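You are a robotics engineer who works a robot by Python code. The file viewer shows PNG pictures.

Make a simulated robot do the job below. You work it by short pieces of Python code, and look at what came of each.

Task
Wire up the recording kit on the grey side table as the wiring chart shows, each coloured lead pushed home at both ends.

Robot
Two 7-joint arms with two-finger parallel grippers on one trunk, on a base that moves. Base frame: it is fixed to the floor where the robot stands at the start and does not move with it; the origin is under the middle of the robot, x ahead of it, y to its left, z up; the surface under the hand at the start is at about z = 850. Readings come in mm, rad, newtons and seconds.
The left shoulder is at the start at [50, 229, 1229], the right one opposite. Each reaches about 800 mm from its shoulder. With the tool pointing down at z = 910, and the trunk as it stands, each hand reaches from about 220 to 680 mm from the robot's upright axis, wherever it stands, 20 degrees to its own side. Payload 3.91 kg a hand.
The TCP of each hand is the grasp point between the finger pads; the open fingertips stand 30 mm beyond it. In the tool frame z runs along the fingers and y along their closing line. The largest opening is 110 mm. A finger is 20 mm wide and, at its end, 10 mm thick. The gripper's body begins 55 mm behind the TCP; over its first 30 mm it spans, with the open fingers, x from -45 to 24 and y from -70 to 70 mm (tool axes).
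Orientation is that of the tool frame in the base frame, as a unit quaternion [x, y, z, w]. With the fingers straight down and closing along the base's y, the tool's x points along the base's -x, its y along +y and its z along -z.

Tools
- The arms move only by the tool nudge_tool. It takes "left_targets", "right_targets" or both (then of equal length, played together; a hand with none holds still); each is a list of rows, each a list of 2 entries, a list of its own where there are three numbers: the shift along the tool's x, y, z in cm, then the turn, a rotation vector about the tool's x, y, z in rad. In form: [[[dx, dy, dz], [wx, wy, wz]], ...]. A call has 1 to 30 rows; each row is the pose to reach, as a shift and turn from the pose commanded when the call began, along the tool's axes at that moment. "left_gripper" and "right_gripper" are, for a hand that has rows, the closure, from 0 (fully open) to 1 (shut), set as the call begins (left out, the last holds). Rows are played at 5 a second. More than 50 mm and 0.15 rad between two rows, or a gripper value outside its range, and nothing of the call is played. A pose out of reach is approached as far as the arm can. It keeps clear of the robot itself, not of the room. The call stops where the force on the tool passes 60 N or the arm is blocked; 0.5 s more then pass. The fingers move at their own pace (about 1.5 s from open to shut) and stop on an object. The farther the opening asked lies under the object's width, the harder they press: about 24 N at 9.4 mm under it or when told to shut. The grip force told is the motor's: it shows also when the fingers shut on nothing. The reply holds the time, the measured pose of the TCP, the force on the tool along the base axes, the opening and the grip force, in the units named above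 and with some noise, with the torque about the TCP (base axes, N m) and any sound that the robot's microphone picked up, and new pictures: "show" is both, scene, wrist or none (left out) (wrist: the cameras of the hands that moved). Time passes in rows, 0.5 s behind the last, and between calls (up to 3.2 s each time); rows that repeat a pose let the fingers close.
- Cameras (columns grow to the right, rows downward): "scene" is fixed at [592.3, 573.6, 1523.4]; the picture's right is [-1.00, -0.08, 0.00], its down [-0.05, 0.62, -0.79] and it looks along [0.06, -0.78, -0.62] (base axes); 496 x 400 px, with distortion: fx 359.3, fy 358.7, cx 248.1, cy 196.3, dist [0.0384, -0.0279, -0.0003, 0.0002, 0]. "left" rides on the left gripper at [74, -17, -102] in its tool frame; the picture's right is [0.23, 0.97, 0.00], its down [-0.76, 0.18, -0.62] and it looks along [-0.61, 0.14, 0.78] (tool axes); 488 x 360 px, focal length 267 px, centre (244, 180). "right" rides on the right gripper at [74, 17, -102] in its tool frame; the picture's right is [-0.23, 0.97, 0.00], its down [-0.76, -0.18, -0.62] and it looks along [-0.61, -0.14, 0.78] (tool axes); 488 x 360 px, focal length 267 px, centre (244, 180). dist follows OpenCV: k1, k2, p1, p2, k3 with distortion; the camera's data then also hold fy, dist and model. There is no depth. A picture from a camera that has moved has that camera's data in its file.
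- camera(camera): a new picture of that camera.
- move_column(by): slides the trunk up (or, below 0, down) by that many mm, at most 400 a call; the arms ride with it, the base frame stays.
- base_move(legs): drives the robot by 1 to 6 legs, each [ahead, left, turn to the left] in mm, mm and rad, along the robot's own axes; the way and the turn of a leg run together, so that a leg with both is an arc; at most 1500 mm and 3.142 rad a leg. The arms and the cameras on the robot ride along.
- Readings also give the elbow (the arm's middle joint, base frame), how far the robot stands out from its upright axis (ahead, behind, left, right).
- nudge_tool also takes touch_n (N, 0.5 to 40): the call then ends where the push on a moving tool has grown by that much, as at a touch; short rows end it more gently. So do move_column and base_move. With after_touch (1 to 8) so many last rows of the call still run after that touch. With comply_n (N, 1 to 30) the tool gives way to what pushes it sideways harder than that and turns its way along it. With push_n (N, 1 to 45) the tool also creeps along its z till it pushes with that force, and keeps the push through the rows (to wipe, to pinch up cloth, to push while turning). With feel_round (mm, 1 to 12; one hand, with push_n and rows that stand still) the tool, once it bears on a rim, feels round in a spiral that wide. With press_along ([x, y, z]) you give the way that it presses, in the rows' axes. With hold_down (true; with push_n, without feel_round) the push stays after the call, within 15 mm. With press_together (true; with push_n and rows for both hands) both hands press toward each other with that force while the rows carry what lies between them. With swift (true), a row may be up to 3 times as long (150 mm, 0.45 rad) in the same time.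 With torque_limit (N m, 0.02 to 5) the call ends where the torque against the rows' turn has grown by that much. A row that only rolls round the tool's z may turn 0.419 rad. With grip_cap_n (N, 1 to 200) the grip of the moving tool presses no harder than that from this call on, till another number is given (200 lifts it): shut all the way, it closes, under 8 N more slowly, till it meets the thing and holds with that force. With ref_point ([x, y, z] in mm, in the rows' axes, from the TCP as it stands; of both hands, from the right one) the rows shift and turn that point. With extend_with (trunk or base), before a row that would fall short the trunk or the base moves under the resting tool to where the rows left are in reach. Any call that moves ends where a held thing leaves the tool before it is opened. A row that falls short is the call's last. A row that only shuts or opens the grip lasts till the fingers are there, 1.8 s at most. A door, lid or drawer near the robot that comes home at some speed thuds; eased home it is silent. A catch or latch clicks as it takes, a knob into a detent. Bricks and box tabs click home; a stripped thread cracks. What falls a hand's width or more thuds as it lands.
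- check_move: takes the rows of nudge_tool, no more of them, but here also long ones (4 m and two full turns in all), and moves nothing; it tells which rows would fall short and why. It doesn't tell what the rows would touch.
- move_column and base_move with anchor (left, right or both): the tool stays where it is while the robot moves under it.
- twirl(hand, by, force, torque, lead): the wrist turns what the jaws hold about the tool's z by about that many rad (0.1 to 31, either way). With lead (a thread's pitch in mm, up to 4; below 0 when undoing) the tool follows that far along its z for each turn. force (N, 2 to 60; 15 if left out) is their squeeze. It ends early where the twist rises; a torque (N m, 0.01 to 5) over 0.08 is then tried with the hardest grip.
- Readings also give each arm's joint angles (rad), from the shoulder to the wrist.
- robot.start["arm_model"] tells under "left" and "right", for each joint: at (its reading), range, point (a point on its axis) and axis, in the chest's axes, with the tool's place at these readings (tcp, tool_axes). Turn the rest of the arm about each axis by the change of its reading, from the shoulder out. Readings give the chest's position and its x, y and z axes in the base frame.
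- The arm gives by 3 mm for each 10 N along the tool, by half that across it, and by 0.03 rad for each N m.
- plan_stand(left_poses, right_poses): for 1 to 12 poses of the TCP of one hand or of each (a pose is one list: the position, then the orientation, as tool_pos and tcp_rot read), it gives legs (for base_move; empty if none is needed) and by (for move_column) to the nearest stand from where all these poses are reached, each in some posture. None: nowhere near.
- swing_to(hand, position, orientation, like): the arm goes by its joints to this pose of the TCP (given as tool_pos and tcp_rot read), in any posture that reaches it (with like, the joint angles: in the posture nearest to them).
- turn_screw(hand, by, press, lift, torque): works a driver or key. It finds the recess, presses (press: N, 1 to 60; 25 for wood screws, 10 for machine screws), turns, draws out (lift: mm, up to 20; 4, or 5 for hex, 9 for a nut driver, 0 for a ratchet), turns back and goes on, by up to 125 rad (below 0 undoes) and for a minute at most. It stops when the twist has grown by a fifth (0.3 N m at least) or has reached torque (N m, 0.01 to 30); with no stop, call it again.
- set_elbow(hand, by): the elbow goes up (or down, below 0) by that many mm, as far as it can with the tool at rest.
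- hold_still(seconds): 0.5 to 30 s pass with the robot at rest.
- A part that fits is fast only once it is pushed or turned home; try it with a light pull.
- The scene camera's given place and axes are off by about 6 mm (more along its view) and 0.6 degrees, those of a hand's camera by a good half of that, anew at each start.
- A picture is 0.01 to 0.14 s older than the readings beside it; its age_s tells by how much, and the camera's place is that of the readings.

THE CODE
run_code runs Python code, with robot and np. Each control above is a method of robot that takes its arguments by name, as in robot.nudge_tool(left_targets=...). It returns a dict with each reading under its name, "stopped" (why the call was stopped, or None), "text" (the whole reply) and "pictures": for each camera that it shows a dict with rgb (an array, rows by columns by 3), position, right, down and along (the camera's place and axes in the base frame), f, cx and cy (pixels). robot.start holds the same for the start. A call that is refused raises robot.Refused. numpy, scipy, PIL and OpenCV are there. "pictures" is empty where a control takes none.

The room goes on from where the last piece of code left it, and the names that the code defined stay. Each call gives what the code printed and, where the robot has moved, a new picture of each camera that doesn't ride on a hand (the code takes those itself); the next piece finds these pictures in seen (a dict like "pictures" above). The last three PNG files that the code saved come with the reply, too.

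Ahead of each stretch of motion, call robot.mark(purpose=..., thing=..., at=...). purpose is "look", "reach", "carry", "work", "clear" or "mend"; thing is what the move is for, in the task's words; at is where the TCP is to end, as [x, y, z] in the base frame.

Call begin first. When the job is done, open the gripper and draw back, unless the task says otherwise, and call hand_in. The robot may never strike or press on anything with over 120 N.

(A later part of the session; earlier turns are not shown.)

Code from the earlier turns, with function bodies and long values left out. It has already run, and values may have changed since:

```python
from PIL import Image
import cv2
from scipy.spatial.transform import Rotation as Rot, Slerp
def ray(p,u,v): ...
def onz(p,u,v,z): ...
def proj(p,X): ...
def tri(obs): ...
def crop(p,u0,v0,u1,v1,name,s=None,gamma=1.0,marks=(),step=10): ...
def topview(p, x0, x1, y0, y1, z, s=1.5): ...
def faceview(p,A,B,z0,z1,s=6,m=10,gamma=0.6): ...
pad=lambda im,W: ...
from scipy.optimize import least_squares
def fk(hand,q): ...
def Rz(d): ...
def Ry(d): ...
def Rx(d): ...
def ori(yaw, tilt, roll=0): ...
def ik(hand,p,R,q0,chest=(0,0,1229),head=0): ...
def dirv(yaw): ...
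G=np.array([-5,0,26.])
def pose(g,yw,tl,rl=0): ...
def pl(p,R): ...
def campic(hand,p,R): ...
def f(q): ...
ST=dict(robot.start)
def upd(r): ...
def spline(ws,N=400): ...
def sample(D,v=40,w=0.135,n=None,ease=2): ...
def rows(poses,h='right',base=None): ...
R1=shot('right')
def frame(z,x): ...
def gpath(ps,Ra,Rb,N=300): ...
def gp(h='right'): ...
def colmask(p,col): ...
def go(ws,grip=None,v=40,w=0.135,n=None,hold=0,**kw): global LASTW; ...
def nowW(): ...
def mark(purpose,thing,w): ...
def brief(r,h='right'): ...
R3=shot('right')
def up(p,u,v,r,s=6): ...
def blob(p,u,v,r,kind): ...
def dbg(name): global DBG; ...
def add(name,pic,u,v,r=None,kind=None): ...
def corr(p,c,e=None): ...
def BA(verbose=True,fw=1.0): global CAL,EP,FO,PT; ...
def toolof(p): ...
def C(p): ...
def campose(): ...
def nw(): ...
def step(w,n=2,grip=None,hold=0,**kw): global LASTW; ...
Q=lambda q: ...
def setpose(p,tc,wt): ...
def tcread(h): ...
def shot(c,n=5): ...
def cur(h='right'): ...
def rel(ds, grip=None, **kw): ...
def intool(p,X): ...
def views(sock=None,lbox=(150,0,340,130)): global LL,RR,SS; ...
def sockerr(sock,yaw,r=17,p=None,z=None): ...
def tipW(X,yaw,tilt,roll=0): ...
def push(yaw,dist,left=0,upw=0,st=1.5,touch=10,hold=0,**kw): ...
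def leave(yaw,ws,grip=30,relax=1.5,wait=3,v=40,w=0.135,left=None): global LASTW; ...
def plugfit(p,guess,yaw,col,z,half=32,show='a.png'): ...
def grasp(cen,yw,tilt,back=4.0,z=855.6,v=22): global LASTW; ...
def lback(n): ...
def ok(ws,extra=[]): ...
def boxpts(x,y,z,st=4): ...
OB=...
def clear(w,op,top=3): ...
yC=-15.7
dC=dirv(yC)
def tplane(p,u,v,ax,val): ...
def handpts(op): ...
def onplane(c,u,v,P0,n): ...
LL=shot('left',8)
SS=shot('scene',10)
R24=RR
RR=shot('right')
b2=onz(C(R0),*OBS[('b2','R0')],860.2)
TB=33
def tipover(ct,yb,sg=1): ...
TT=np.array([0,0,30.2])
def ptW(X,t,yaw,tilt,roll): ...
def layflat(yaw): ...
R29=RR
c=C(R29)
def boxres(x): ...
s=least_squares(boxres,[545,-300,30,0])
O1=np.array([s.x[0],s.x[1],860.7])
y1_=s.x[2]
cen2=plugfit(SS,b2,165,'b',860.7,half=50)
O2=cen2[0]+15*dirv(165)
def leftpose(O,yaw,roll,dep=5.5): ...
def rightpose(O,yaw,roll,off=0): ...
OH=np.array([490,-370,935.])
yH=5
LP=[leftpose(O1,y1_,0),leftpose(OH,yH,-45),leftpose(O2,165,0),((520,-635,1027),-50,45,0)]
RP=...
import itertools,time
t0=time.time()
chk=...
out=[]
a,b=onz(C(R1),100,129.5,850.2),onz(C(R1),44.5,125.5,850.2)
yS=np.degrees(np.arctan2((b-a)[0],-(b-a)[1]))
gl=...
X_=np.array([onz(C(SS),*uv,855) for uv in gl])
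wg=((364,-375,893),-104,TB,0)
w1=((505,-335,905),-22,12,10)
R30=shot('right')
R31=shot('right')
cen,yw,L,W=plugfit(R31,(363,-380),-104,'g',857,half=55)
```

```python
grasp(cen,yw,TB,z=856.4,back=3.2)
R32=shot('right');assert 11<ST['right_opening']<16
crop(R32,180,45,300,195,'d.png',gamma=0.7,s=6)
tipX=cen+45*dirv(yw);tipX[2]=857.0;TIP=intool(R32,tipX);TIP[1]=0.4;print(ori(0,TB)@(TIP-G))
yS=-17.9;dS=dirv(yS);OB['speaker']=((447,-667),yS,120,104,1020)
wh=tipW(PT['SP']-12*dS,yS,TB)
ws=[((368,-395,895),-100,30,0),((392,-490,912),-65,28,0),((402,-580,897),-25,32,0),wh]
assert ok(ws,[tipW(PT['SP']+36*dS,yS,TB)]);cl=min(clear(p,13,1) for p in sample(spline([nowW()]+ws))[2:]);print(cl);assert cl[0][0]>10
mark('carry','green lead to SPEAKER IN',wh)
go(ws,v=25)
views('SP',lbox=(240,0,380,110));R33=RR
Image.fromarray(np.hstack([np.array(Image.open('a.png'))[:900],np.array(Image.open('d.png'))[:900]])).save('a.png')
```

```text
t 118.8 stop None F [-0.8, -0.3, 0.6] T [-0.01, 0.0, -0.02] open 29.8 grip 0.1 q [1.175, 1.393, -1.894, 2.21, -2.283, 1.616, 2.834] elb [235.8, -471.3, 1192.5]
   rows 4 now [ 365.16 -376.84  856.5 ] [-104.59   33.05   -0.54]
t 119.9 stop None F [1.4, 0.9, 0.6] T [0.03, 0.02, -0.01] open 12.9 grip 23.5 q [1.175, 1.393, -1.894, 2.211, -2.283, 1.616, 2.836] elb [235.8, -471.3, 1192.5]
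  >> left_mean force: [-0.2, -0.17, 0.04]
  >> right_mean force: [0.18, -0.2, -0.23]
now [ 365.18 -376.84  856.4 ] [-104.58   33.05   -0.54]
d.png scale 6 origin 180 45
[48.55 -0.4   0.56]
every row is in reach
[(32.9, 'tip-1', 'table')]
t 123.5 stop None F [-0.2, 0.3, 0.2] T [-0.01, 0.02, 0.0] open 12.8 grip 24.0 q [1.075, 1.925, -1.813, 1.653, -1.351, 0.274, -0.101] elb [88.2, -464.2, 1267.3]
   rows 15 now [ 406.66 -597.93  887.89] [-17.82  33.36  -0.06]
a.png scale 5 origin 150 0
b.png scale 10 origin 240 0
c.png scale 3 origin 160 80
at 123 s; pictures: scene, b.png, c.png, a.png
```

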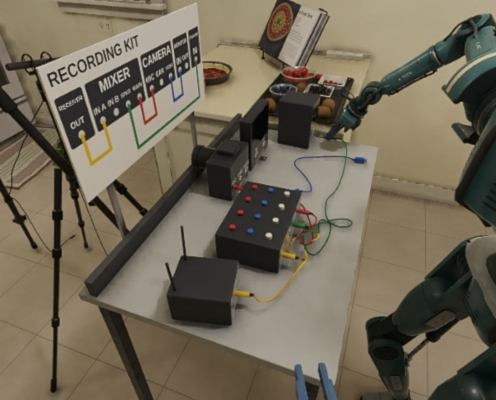

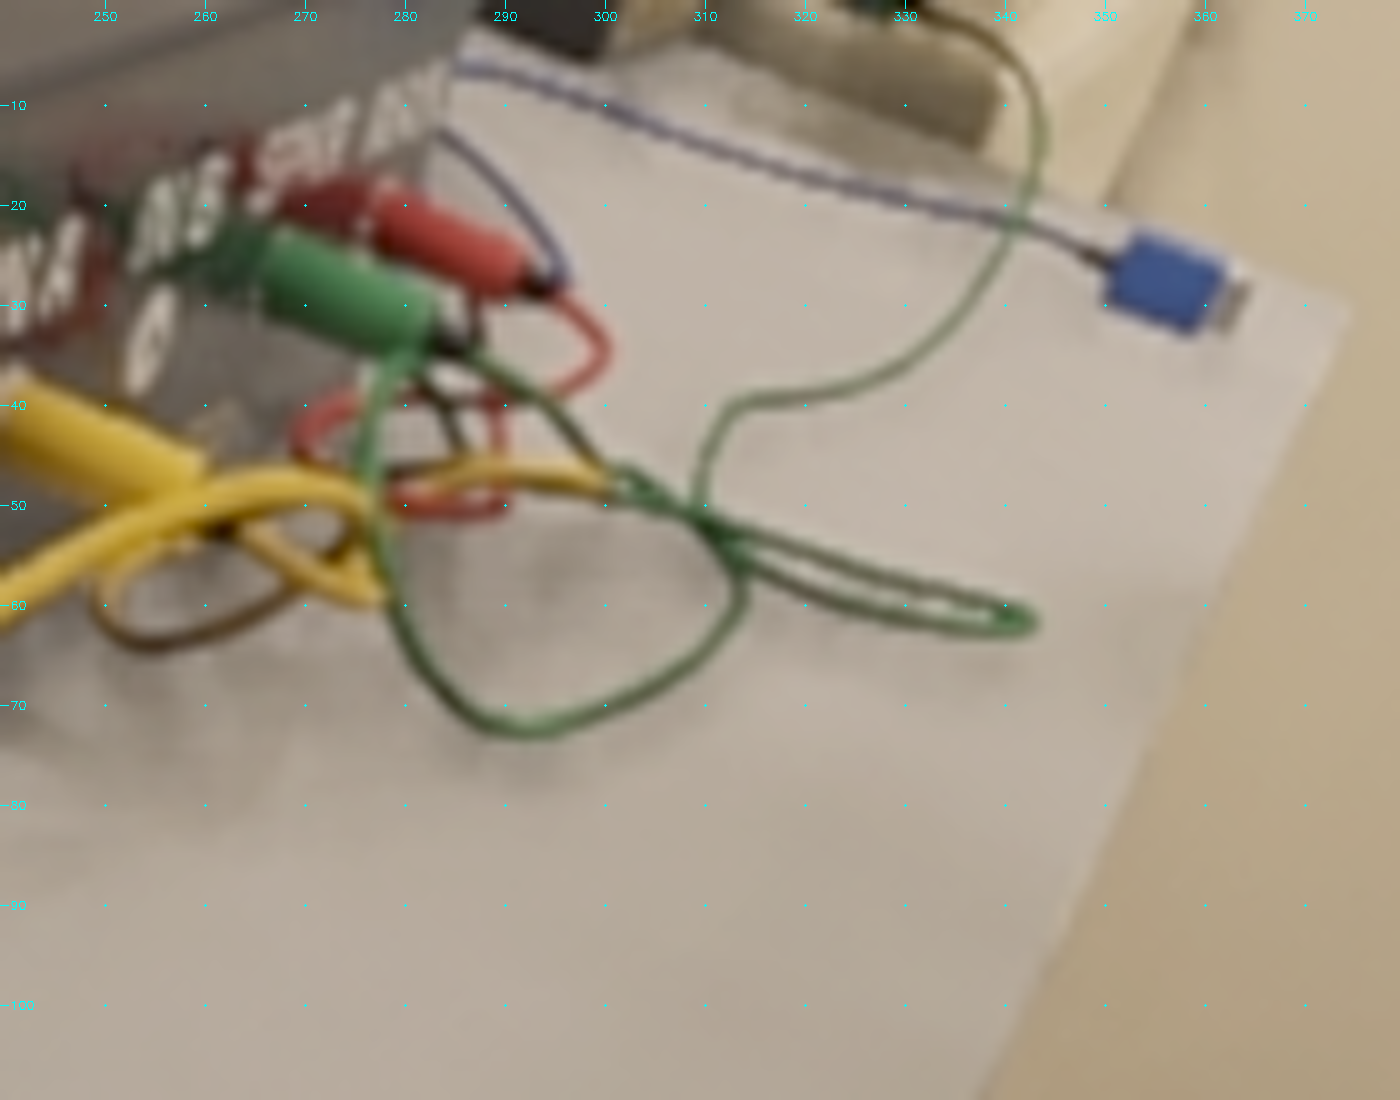

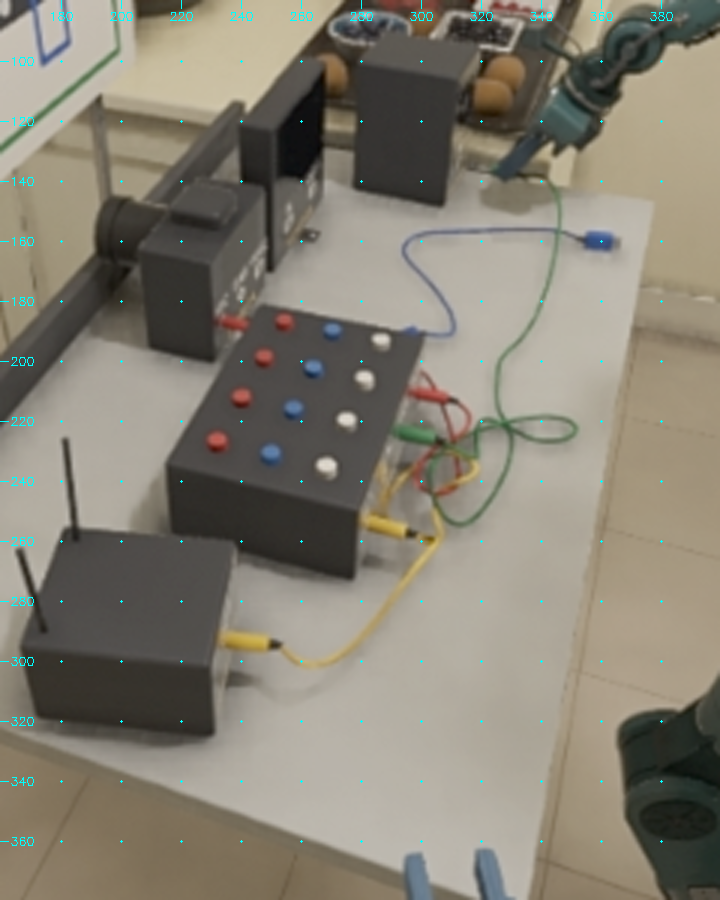

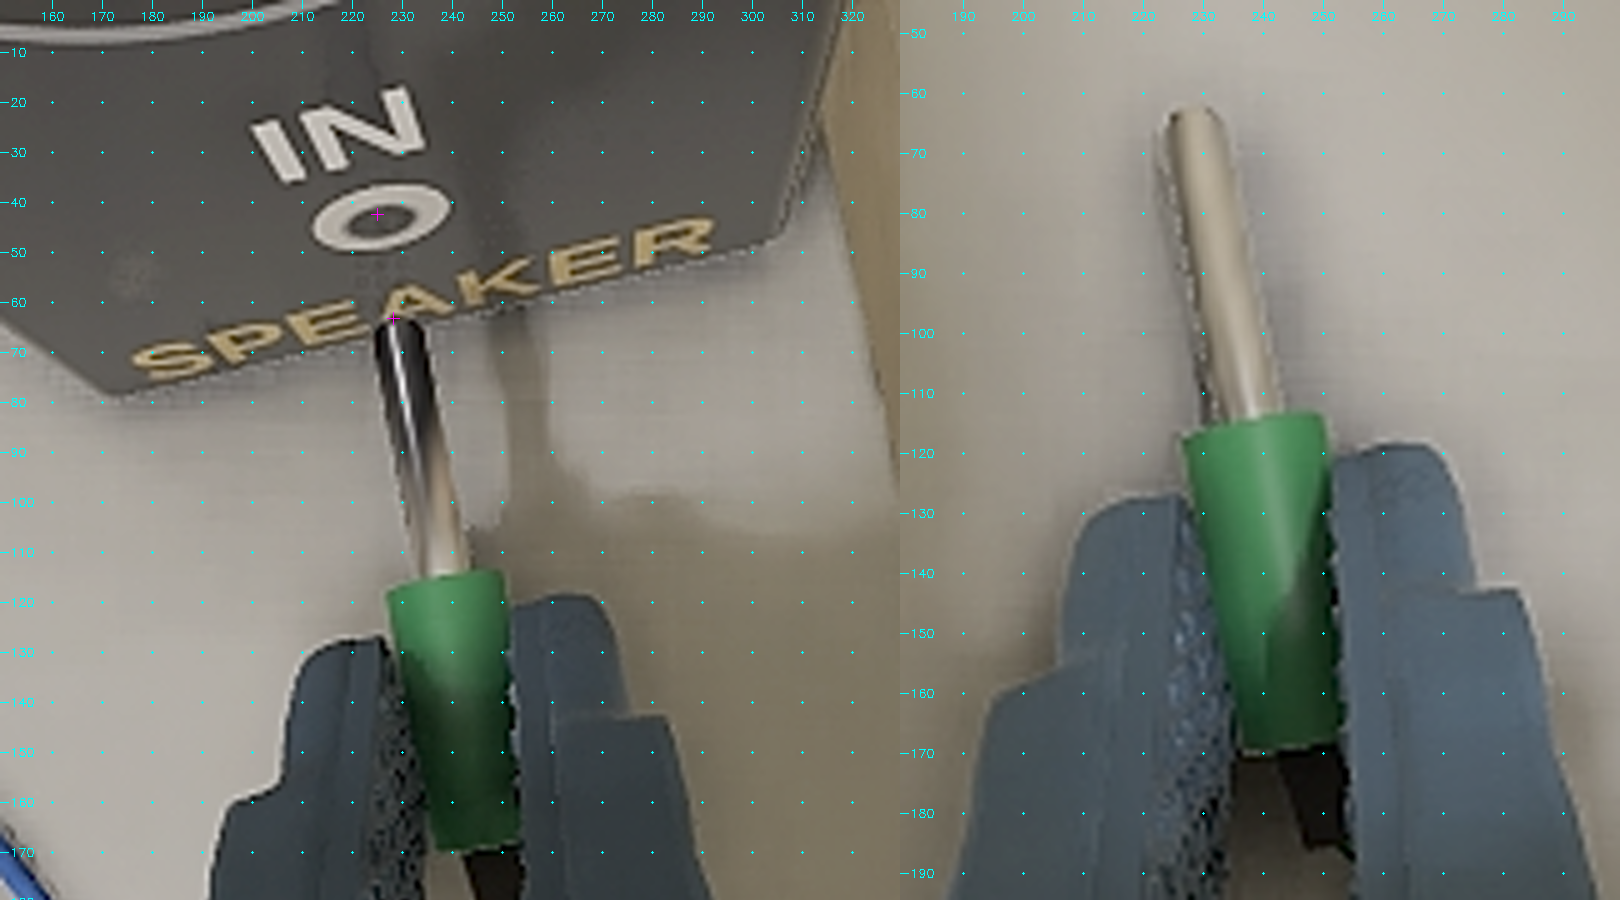

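```python
TIP=intool(R32,onz(C(R32),228.5,62.7,857.0));PT['SP'][2]=890
def facez(p,e1,e2,uv):
    c=C(p);a,b=onz(c,*e1,850.2),onz(c,*e2,850.2);fy=np.degrees(np.arctan2((b-a)[0],-(b-a)[1]));return fy,onplane(c,*uv,a,dirv(fy))
X,e=sockerr('SP',yS,r=18)
print(facez(R33,(173,79),(303,47.7),proj(C(R33),X)),facez(R24,(152,77.5),(313,37.5),(220.03,40.6)))
assert np.linalg.norm(X-PT['SP'])<3
S33=SS
mark('work','green lead into SPEAKER IN',tipW(X+30*dS,yS,TB))
r=push(yS,e[0]+9,e[1],e[2]*0.8,st=2.5,touch=6)
if r['stopped'] is None:
    r=push(yS,27.5,0,-0.3,st=3.5,touch=24,hold=3)
RR=shot('right');crop(RR,130,50,350,170,'a.png',gamma=.7,s=6)
SS=shot('scene');Image.fromarray(np.hstack([cv2.resize(p['rgb'][85:155,265:335],None,fx=9,fy=9,interpolation=cv2.INTER_CUBIC) for p in (S33,SS)])).save('b.png')
```

```text
socket px [225.66  42.97] at [ 462.39 -617.23  890.  ] ahead,left,up [10.2  -0.67  1.24]
(np.float64(-18.23638712138389), array([ 464.29, -617.37,  885.73])) (np.float64(-14.652330329045359), array([ 538.76, -125.94,  886.65]))
t 125.3 stop None F [0.7, 0.1, 0.4] T [0.04, 0.02, 0.08] open 12.8 grip 24.0 q [1.079, 1.881, -1.787, 1.604, -1.339, 0.305, -0.103] elb [103.0, -470.8, 1259.2]
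now [ 422.7  -604.47  888.39] [-17.79  33.35  -0.1 ]
   moved [18.12  0.18  0.6 ] F(ahead,left,up) [0.64 0.31 0.4 ]
t 127.7 stop None F [-9.0, 4.8, 2.3] T [0.07, 0.16, 0.03] open 12.6 grip 24.2 q [1.086, 1.817, -1.754, 1.527, -1.319, 0.36, -0.112] elb [118.5, -474.7, 1252.3]
  >> left_mean force: [0.07, -0.19, -0.12]
  >> right_mean force: [-8.49, 4.51, 1.74]
  >> heard: snap
now [ 443.92 -611.36  888.96] [-17.76  32.61  -0.03]
   moved [22.86 -0.81  0.5 ] F(ahead,left,up) [-9.47  1.68  1.74]
a.png scale 6 origin 130 50
at 128 s; pictures: scene, a.png, b.png
```

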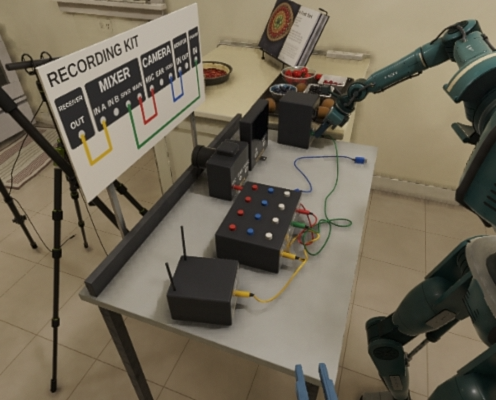

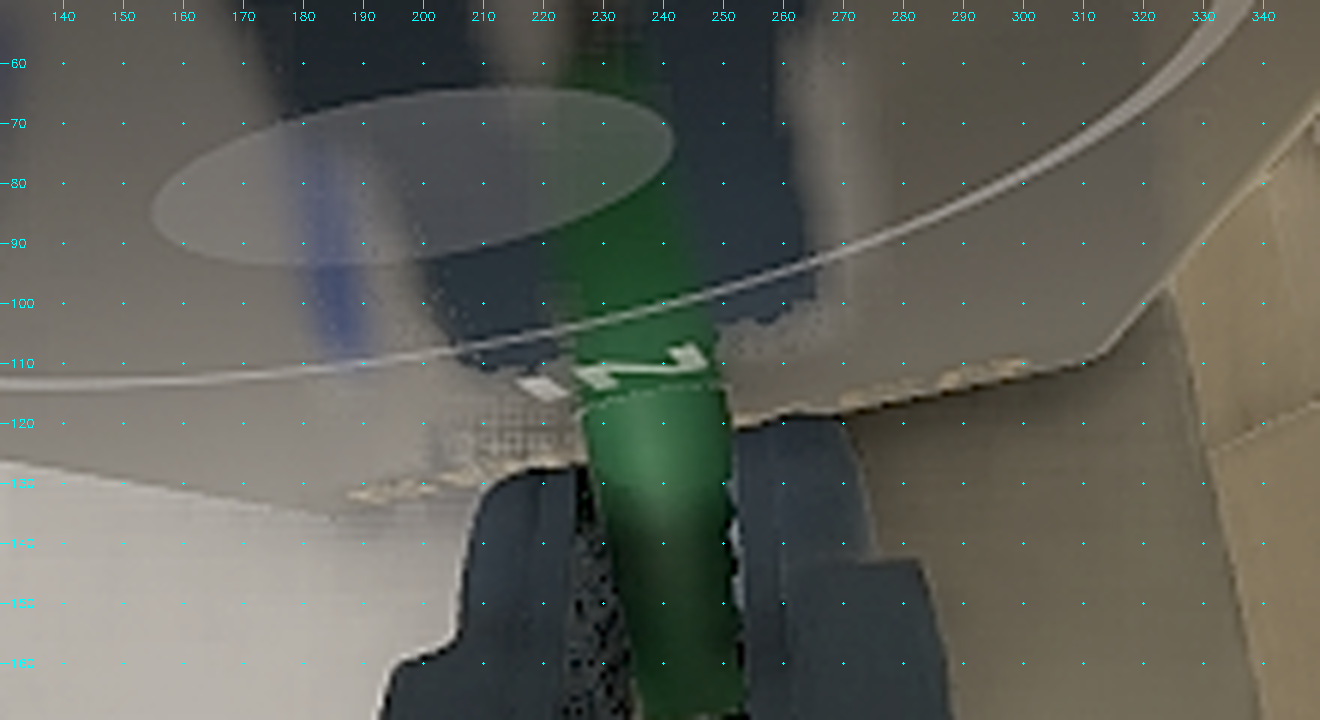

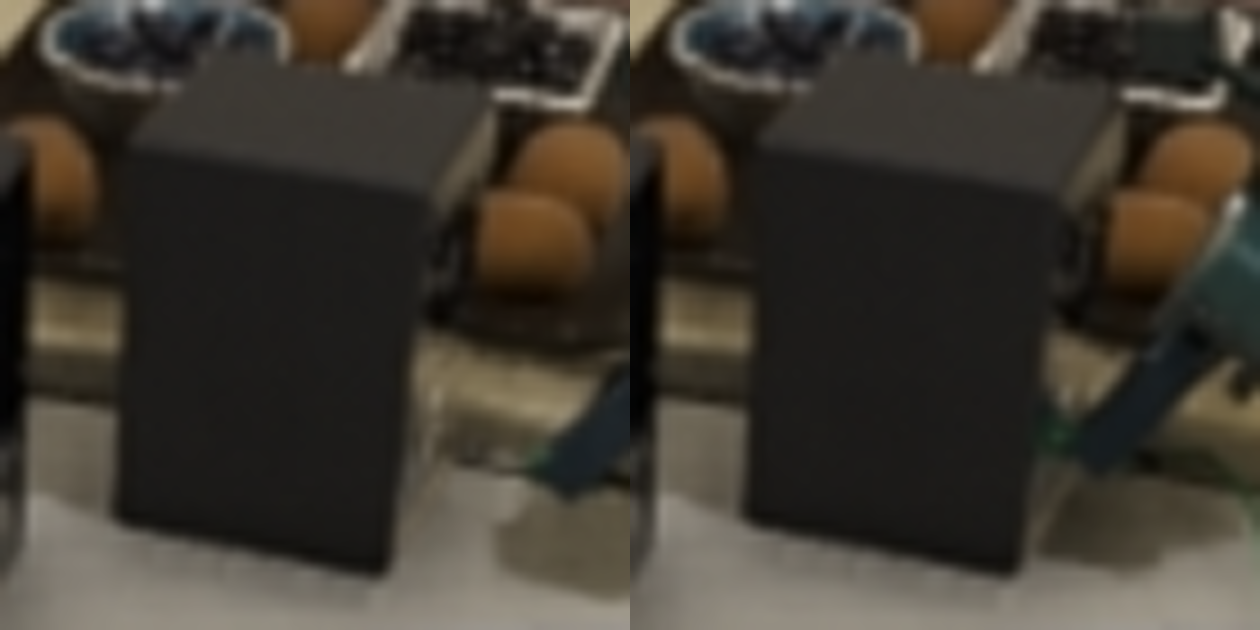

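```python
r=push(yS,-6.3,0.3,0.6,st=3.3,touch=None,hold=3)
c=C(R30);fl,fr_,rl_,rr_=[onz(c,*uv,870.7) for uv in [(171.7,127),(174,114.3),(204,142.3),(208,130.5)]]
O1=(fl+fr_)/2;O1[2]=860.7;d_=(fl-rl_)+(fr_-rr_);y1_=np.degrees(np.arctan2(d_[1],d_[0]));print(O1,y1_,clear(leftpose(O1,y1_,0),22,6))
B0=np.array(ST['robot x, y, heading']);B1=np.array([65,-265,np.radians(-18)])
def before(pR):
    p,R=pR;Rr=Rz(np.degrees(B0[2]-B1[2]));return Rr@(p-[B1[0],B1[1],0])+[B0[0],B0[1],0],Rr@R
lh=leftpose(O1+[0,-15,115],y1_,0);pl0=before(pose(*lh));print(pl0[0])
def lup(n):
    p,R=cur('left');return sample(gpath([p,(545,270,1010),pl0[0]],R,pl0[1]),n=n)
p,R=cur('left');print('left turn',Rot.from_matrix(R.T@pl0[1]).magnitude())
g0=nowW()[0];wwait=((430,-465,985),0,TB,35)
ws=[(g0-22*dS+[0,0,42],yS,TB,0),((410,-540,970),-10,TB,12),wwait]
PR=sample(spline([nowW()]+ws),n=16);PL=lup(19)
print(min(clear(p,36,1) for p in PR[2:]))
print(robot.check_move(left_targets=rows(PL,'left'),right_targets=rows([cur()]*3+PR))['text'],max(Rot.from_matrix(a[1].T@b[1]).magnitude() for a,b in zip(PL,PL[1:])))
q=np.array(ST['left_joint angles'])
for p_ in PL[::6]+[before(pose(*leftpose(O1,y1_,0)))]:
    q,e,mg,pts=ik('left',*p_,q,np.array(ST['chest position']));print(q,round(e,1),round(mg,2))
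```

```text
t 128.8 stop None F [0.2, 0.0, -0.8] T [0.01, 0.09, -0.02] open 12.6 grip 23.4 q [1.08, 1.822, -1.756, 1.536, -1.325, 0.342, -0.105] elb [116.2, -472.9, 1251.9]
  >> left_mean force: [-0.3, 0.35, -0.26]
  >> right_mean force: [-0.42, 0.68, 0.06]
now [ 444.68 -611.46  888.72] [-17.83  33.18  -0.09]
   moved [-0.25  0.13 -0.4 ] F(ahead,left,up) [-0.61  0.52  0.06]
[ 542.57 -289.77  860.7 ] 32.330086369689774 [(5.4, 'rail', 'mixer'), (5.4, 'tip-1', 'table'), (5.4, 'tip1', 'table'), (19.2, 'box', 'mixer'), (19.8, 'rail', 'knobs'), (21.0, 'body', 'knobs')]
[ 594.76  180.06 1000.4 ]
left turn 1.634089759885153
[(23.0, 'tip-1', 'speaker')]
every row is in reach 0.09837329658171494
[ 0.45  1.17 -0.98  1.6  -0.32  1.03 -2.01] 0.0 0.91
[ 0.87  1.18 -1.06  1.78 -0.93  1.11 -1.51] 0.0 0.73
[ 1.35  0.94 -1.44  1.79 -1.35  1.29 -1.27] 0.0 0.72
[ 1.62  0.55 -1.76  1.67 -1.54  1.41 -1.16] 0.0 0.6
[ 1.34  0.56 -1.74  1.59 -1.78  1.29 -1.19] 0.0 0.72
at 129 s; pictures: scene
```

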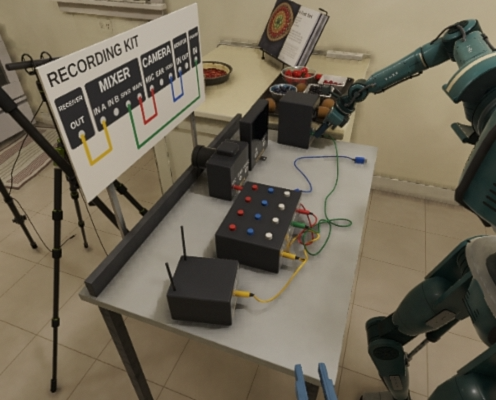

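```python
a0=np.array(ST['right_tool_pos'])
r=push(yS,-1.7,0,0,st=2,touch=None,hold=3)
assert np.linalg.norm(np.array(ST['right_tool_pos'])-a0)<0.9 and 'heard' not in r['text']
mark('clear','green lead',wwait)
b=cur();w0=nowW();w0=(w0[0]+1.3*dS,)+w0[1:]
PR=[pose(*w0)]*3+sample(spline([w0]+ws),n=12);PL=lup(15)
r=upd(robot.nudge_tool(left_targets=rows(PL,'left'),right_targets=rows(PR,base=b),right_gripper=1-36/110));LASTW=wwait;brief(r);brief(r,'left');nw();print(cur('left')[0])
assert r['stopped'] is None and cur('left')[0][2]>995
B0=np.array(ST['robot x, y, heading']);th=B1[2]-B0[2];v_=Rz(-np.degrees(B0[2]+th/2))@np.r_[B1[:2]-B0[:2],0]/np.sinc(th/2/np.pi);print(v_,th)
robot.mark(purpose='reach',thing='blue lead, first plug',at=[float(x) for x in pose(*lh)[0]])
r=upd(robot.base_move(legs=[[float(v_[0]),float(v_[1]),float(th)]],anchor='right'));brief(r);brief(r,'left');nw();print(cur('left')[0],ST['robot x, y, heading'])
LL=shot('left');crop(LL,0,0,488,260,'a.png',gamma=.7,step=20,s=3,marks=[proj(C(LL),O1+[0,0,10])])
RR=shot('right');crop(RR,0,0,488,260,'b.png',gamma=.7,step=20,s=3)
```

```text
t 129.7 stop None F [3.9, -2.0, -0.6] T [-0.04, 0.01, -0.05] open 12.6 grip 24.0 q [1.079, 1.826, -1.758, 1.541, -1.328, 0.333, -0.101] elb [115.4, -473.8, 1250.5]
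  >> left_mean force: [0.17, 0.06, -0.18]
  >> right_mean force: [3.51, -1.28, -0.95]
now [ 443.99 -611.57  888.65] [-17.97  33.39  -0.09]
   moved [-0.95 -0.31 -0.5 ] F(ahead,left,up) [ 3.73 -0.14 -0.95]
Traceback (most recent call last):
  File "code66", line 4, in <module>
    assert np.linalg.norm(np.array(ST['right_tool_pos'])-a0)<0.9 and 'heard' not in r['text']
           ^^^^^^^^^^^^^^^^^^^^^^^^^^^^^^^^^^^^^^^^^^^^^^^^^^^^^^^^^^^^^^^^^^^^^^^^^^^^^^^^^^
AssertionError
at 130 s; pictures: scene
```

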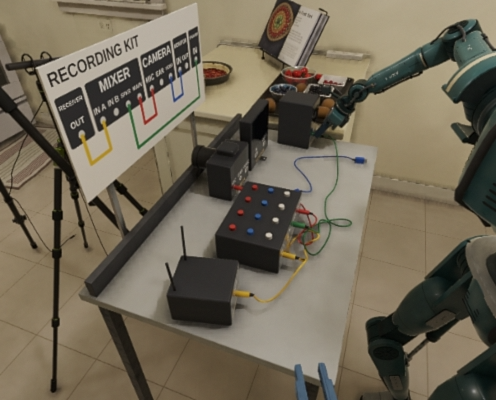

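```python
Ra=RR;RR=shot('right')
Image.fromarray(np.hstack([cv2.resize(((p['rgb'][95:140,210:270]/255.)**.7*255).astype(np.uint8),None,fx=12,fy=12,interpolation=cv2.INTER_CUBIC) for p in (Ra,RR)])).save('b.png')
```

```text
at 130 s; pictures: b.png
```

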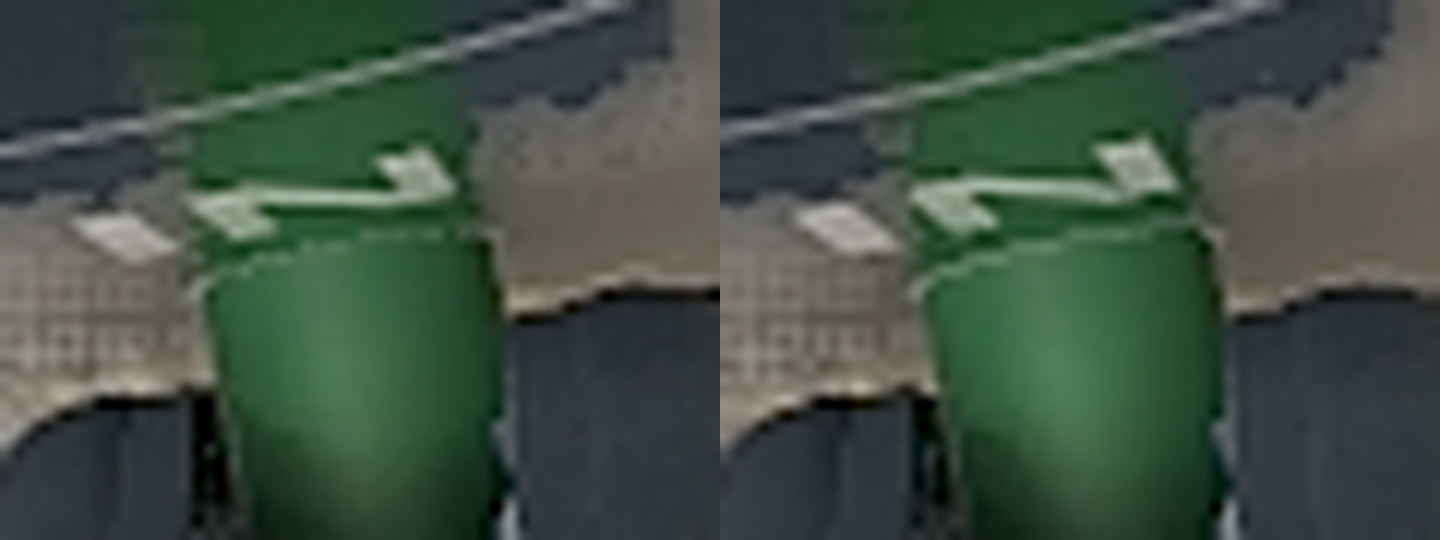

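```python
mark('clear','green lead',wwait)
b=cur();w0=nowW();w0=(w0[0]+1.7*dS,)+w0[1:]
PR=[pose(*w0)]*3+sample(spline([w0]+ws),n=12);PL=lup(15)
r=upd(robot.nudge_tool(left_targets=rows(PL,'left'),right_targets=rows(PR,base=b),right_gripper=1-36/110));LASTW=wwait;brief(r);brief(r,'left');nw();print(cur('left')[0])
assert r['stopped'] is None and cur('left')[0][2]>995
B0=np.array(ST['robot x, y, heading']);th=B1[2]-B0[2];v_=Rz(-np.degrees(B0[2]+th/2))@np.r_[B1[:2]-B0[:2],0]/np.sinc(th/2/np.pi);print(v_,th)
robot.mark(purpose='reach',thing='blue lead, first plug',at=[float(x) for x in pose(*lh)[0]])
r=upd(robot.base_move(legs=[[float(v_[0]),float(v_[1]),float(th)]],anchor='right'));brief(r);brief(r,'left');nw();print(cur('left')[0],ST['robot x, y, heading'])
LL=shot('left');crop(LL,0,0,488,260,'a.png',gamma=.7,step=20,s=3,marks=[proj(C(LL),O1+[0,0,10])])
RR=shot('right');crop(RR,0,0,488,260,'b.png',gamma=.7,step=20,s=3)
```

```text
t 133.2 stop None F [0.6, -0.6, 0.9] T [0.06, -0.03, -0.01] open 35.8 grip 0.1 q [1.431, 2.011, -1.789, 1.679, -0.667, 0.976, -0.579] elb [56.5, -459.6, 1239.6]
t 133.2 stop None F [0.2, 0.1, -0.5] T [0.02, 0.04, -0.06] open 27.9 grip 0.1 q [1.787, 0.518, -1.976, 1.674, -1.407, 1.253, -1.176] elb [443.1, 426.8, 1280.0]
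now [ 427.51 -464.58  986.97] [-0.13 32.71 35.21]
[ 593.64  181.71 1000.4 ]
[  -3.48 -333.44    0.  ] -0.3121592653589793
t 140.3 stop None F [-0.1, 0.1, 0.7] T [0.02, 0.03, 0.01] open 35.8 grip 0.0 q [1.234, 1.04, -1.545, 2.264, -2.1, 0.686, 1.225] elb [114.2, -796.3, 1172.7]
t 140.3 stop None F [-0.1, 0.4, 0.7] T [-0.01, 0.01, -0.03] open 27.9 grip 0.1 q [1.801, 0.511, -1.998, 1.672, -1.395, 1.241, -1.178] elb [488.6, -22.5, 1285.2]
now [ 426.29 -466.51  986.91] [-0.2  33.01 35.11]
[ 551.   -301.05 1000.18] [63.9, -270.0, -0.317]
a.png scale 3 origin 0 0
b.png scale 3 origin 0 0
at 140 s; pictures: scene, a.png, b.png
```

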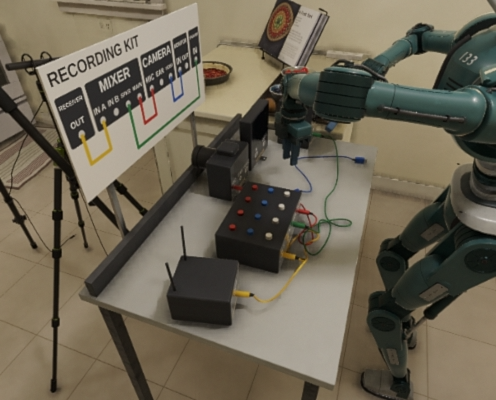

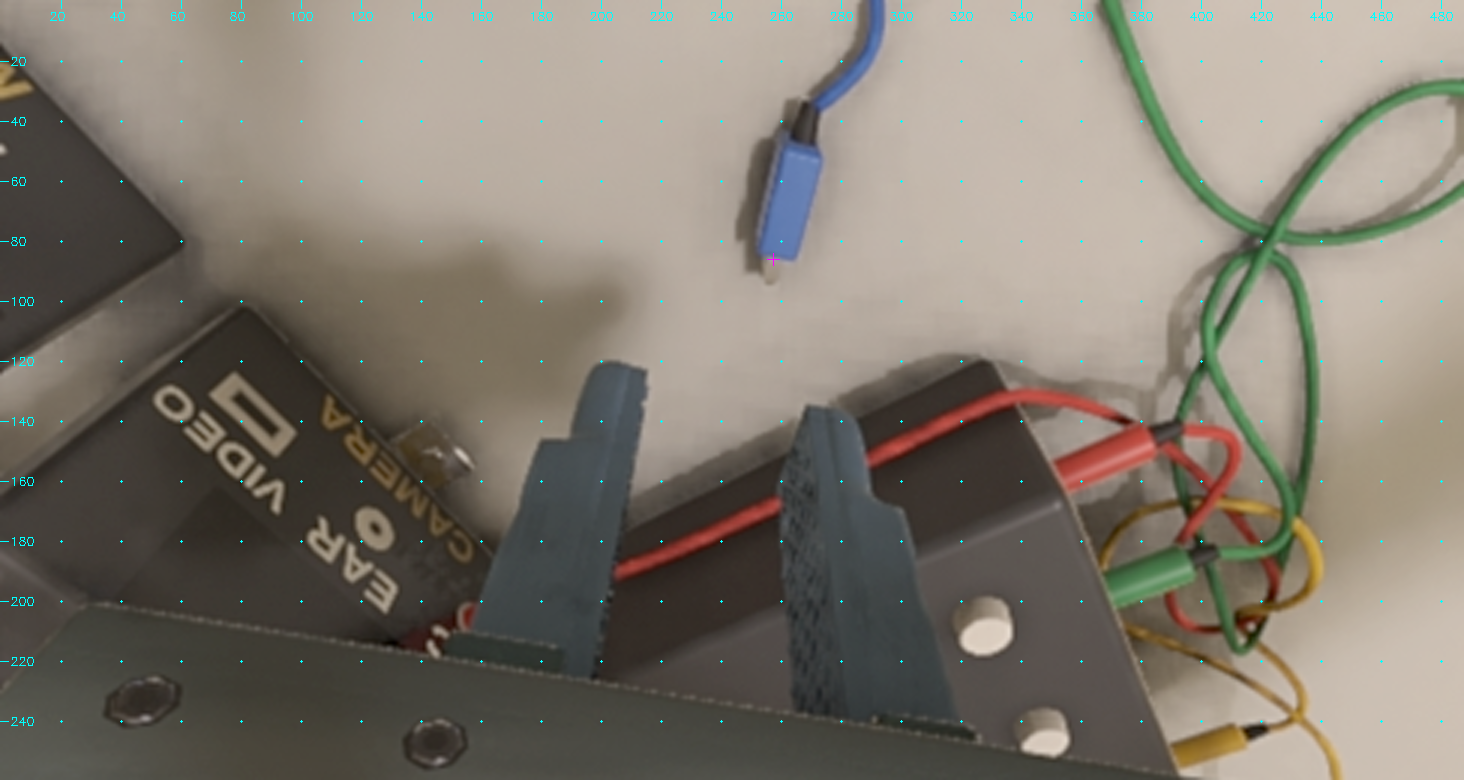

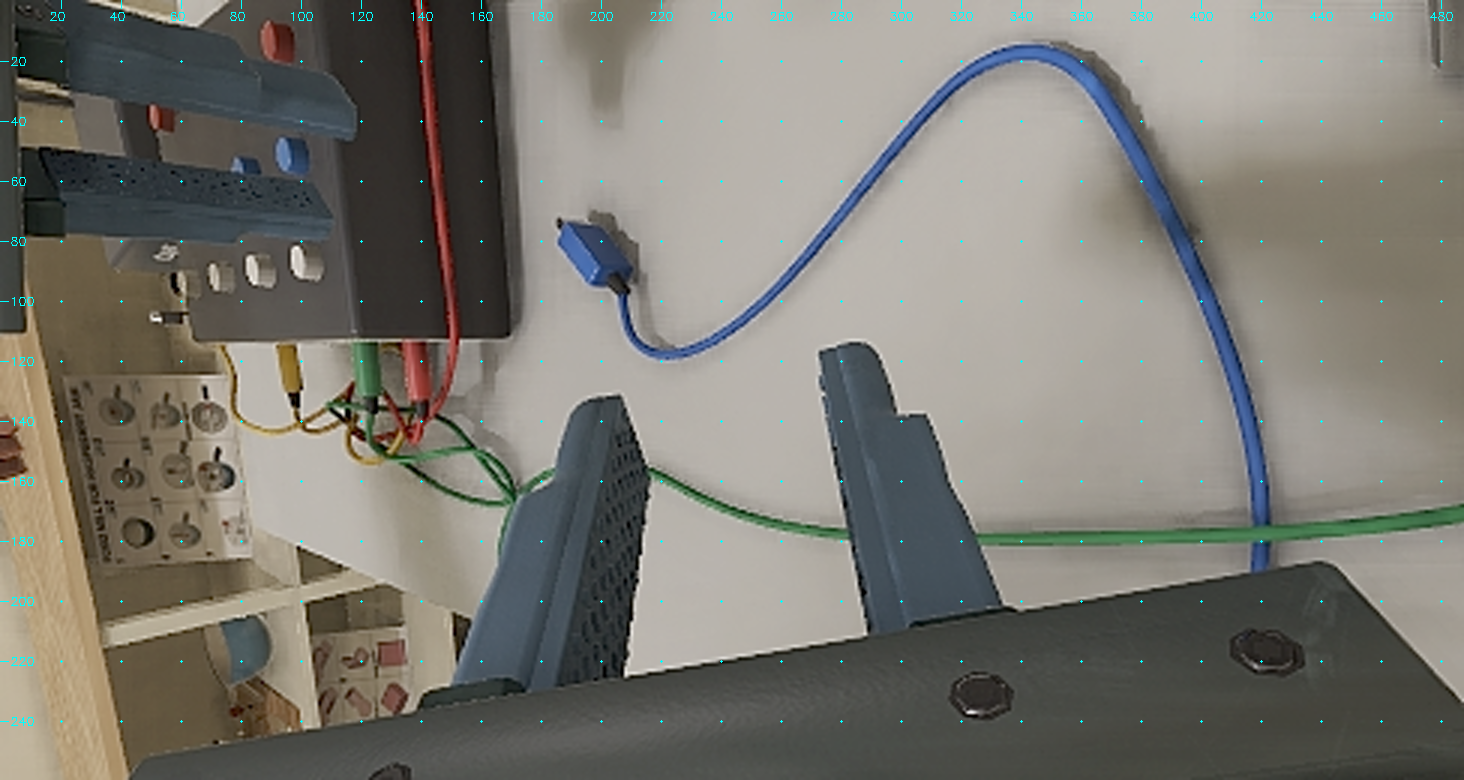

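```python
L34=LL;R34=RR
print('left finger corners',tplane(L34,215.5,122.3,2,30.1),tplane(L34,268.3,134.3,2,30.1),' right',tplane(R3,211,129.7,2,30.1),tplane(R3,266.7,117.8,2,30.1))
cenL,ywL,L,W=plugfit(L34,O1-15*dirv(y1_),y1_,'b',866,half=40);print(cenL+15*dirv(ywL),O1)
LW=lh
def nowL():
    p,R=cur('left'); e=Rot.from_matrix(R@np.diag([1.,-1,-1])).as_euler('ZXY',degrees=True)
    return (p+R@G,e[0]+360*np.round((LW[1]-e[0])/360),-e[2],e[1])
def both(lws=None,rws=None,lg=None,rg=None,v=35,w=0.135,lwait=0,rwait=0,lhold=0,rhold=0,dry=False,**kw):
    global LW,LASTW
    D={};wt={'left':lwait,'right':rwait};hd={'left':lhold,'right':rhold}
    if lws: D['left']=spline([nowL()]+lws)
    if rws: D['right']=spline([nowW()]+rws)
    n=max(len(sample(D[h],v,w))+wt[h]+hd[h] for h in D);a={}
    for h in D:
        P_=[D[h][0]]*wt[h]+sample(D[h],v,w,n=n-wt[h]-hd[h])+[D[h][-1]]*hd[h];a[h+'_targets']=rows(P_,h)
        cl=min([c for c in clear(p,ST[h+'_opening'],14) if c[2]!='table'][0] for p in P_);print(h,'rows',n,'clear',cl)
        assert cl[0]>2 or cl[1].startswith('tip')
    t=robot.check_move(**a)['text'];print(t)
    if dry: return
    assert t=='every row is in reach'
    if lg is not None: a['left_gripper']=1-lg/110
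    if rg is not None: a['right_gripper']=1-rg/110
    r=upd(robot.nudge_tool(**a,**kw))
    if lws: LW=lws[-1];brief(r,'left');w_=nowL();print('left',w_[0],np.array(w_[1:]),'aim',np.array(LW[0]))
    if rws: LASTW=rws[-1];brief(r);nw();print('aim',np.array(LASTW[0]))
    return r
both([leftpose(O1,y1_,0,4)],lg=22,v=30)
LL=shot('left');RR=shot('right');L35=LL
crop(LL,180,40,310,190,'a.png',gamma=.7);crop(RR,150,40,240,120,'b.png',gamma=.7)
```

```text
left finger corners [  9.13 -15.22  30.1 ] [ 8.82 14.72 30.1 ]  right [  9.26 -15.95  30.1 ] [ 9.15 15.82 30.1 ]
plug [ 529.48 -297.01  866.  ] yaw 33.0 L,W 31.87876600701382 12.456323657156789
[ 542.06 -288.83  866.  ] [ 542.57 -289.77  860.7 ]
left rows 6 clear (6.9, 'rail', 'mixer')
every row is in reach
t 141.9 stop None F [0.9, -0.6, 0.2] T [0.0, 0.05, -0.01] open 22.0 grip 0.1 q [1.587, 0.496, -2.086, 1.595, -1.569, 1.061, -1.166] elb [487.1, -28.3, 1220.2]
left [ 556.19 -281.24  860.69] [-147.66    0.12    0.13] aim [ 556.51 -280.95  860.9 ]
a.png scale 7 origin 180 40
b.png scale 13 origin 150 40
at 142 s; pictures: scene, a.png, b.png
```

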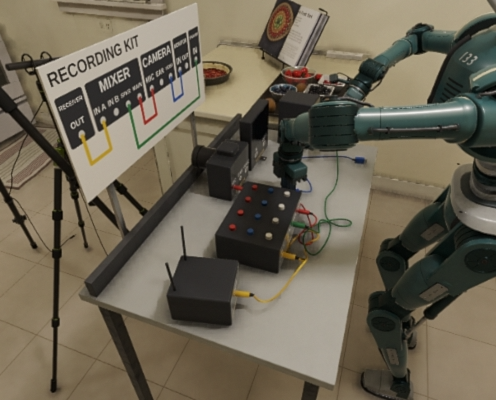

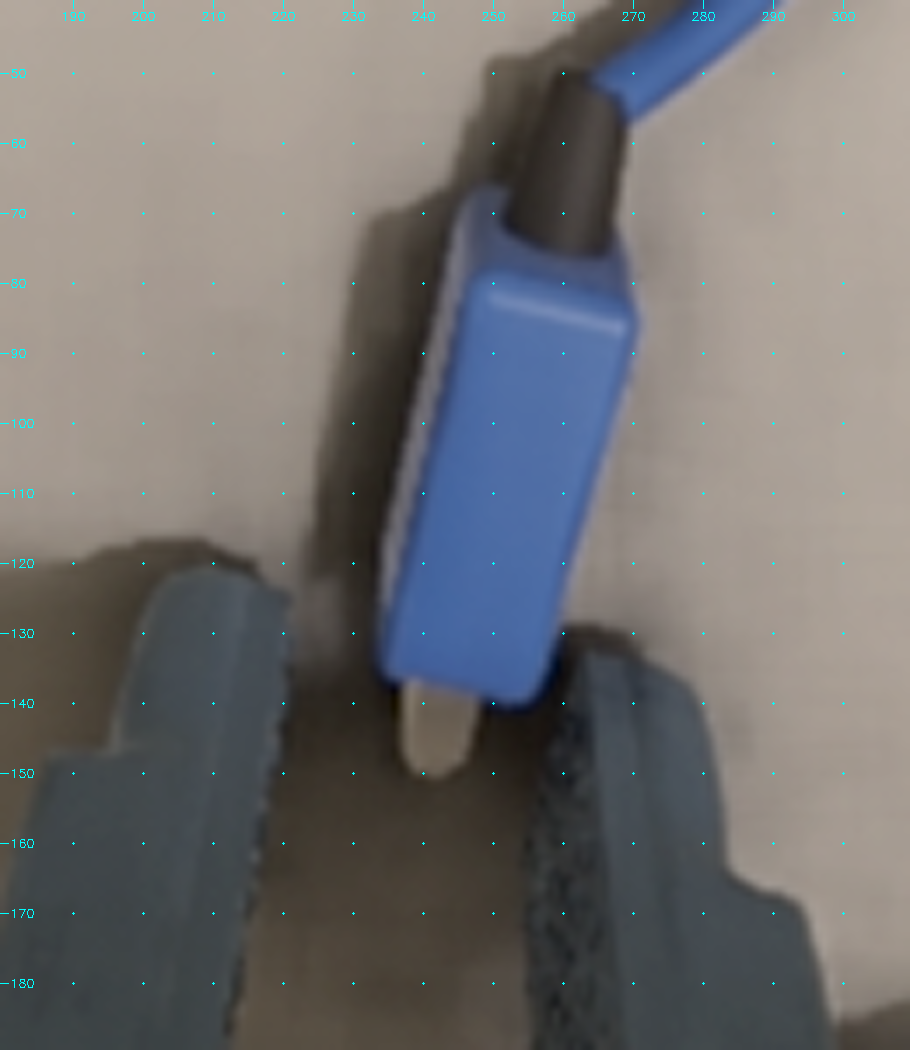

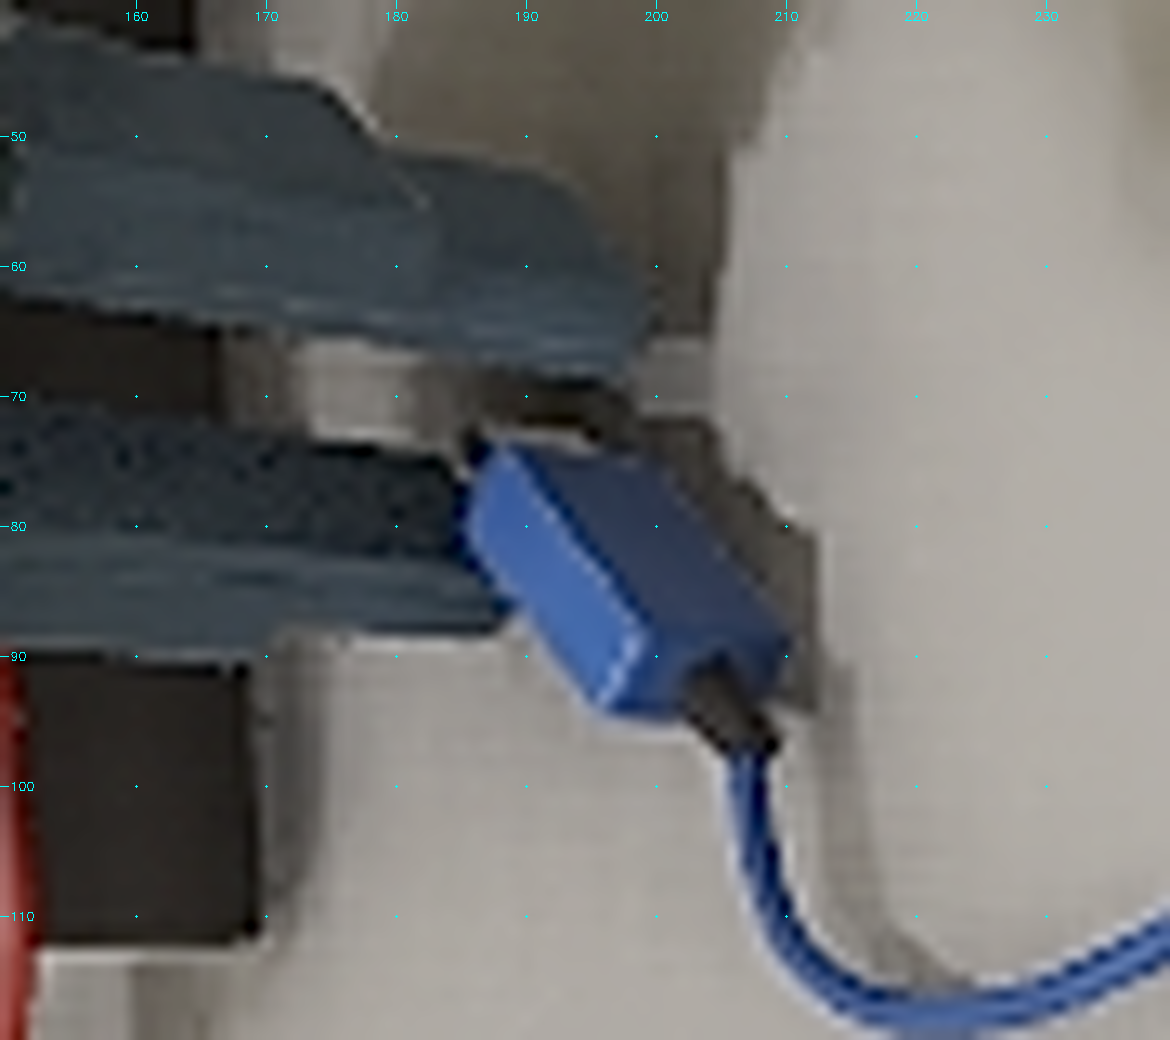

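```python
def lrel(ds,grip=None,**kw):
    a=dict(left_targets=[[[float(x)/10 for x in d],[0,0,0]] for d in ds],**kw)
    if grip is not None: a['left_gripper']=float(1-grip/110)
    r=upd(robot.nudge_tool(**a));brief(r,'left');return r
ft=intool(L35,onz(C(L35),245,138.7,870.8));rt_=intool(L35,onz(C(L35),259,81.5,870.3));tp_=intool(L35,onz(C(L35),241.3,151,867.3));print(ft,rt_,tp_)
dx=float(np.clip(ft[0]-11.0,-2,2));dy=float(np.clip(ft[1],-2,2))
lrel([(dx,dy,0)]*3,grip=0)
LL=shot('left');RR=shot('right');L36=LL
crop(LL,180,40,310,190,'a.png',gamma=.7);crop(RR,150,40,240,120,'b.png',gamma=.7)
```

```text
[10.9   0.78 15.92] [39.91  0.08 16.48] [ 1.2  1.1 19.4]
t 143.1 stop None F [0.0, -0.5, 0.1] T [0.01, 0.02, -0.01] open 3.7 grip 24.3 q [1.587, 0.499, -2.086, 1.593, -1.567, 1.061, -1.169] elb [491.6, -24.4, 1221.6]
  >> left_mean force: [0.17, -0.41, 0.22]
  >> right_mean force: [-0.26, 0.08, -0.11]
a.png scale 7 origin 180 40
b.png scale 13 origin 150 40
at 143 s; pictures: scene, a.png, b.png
```

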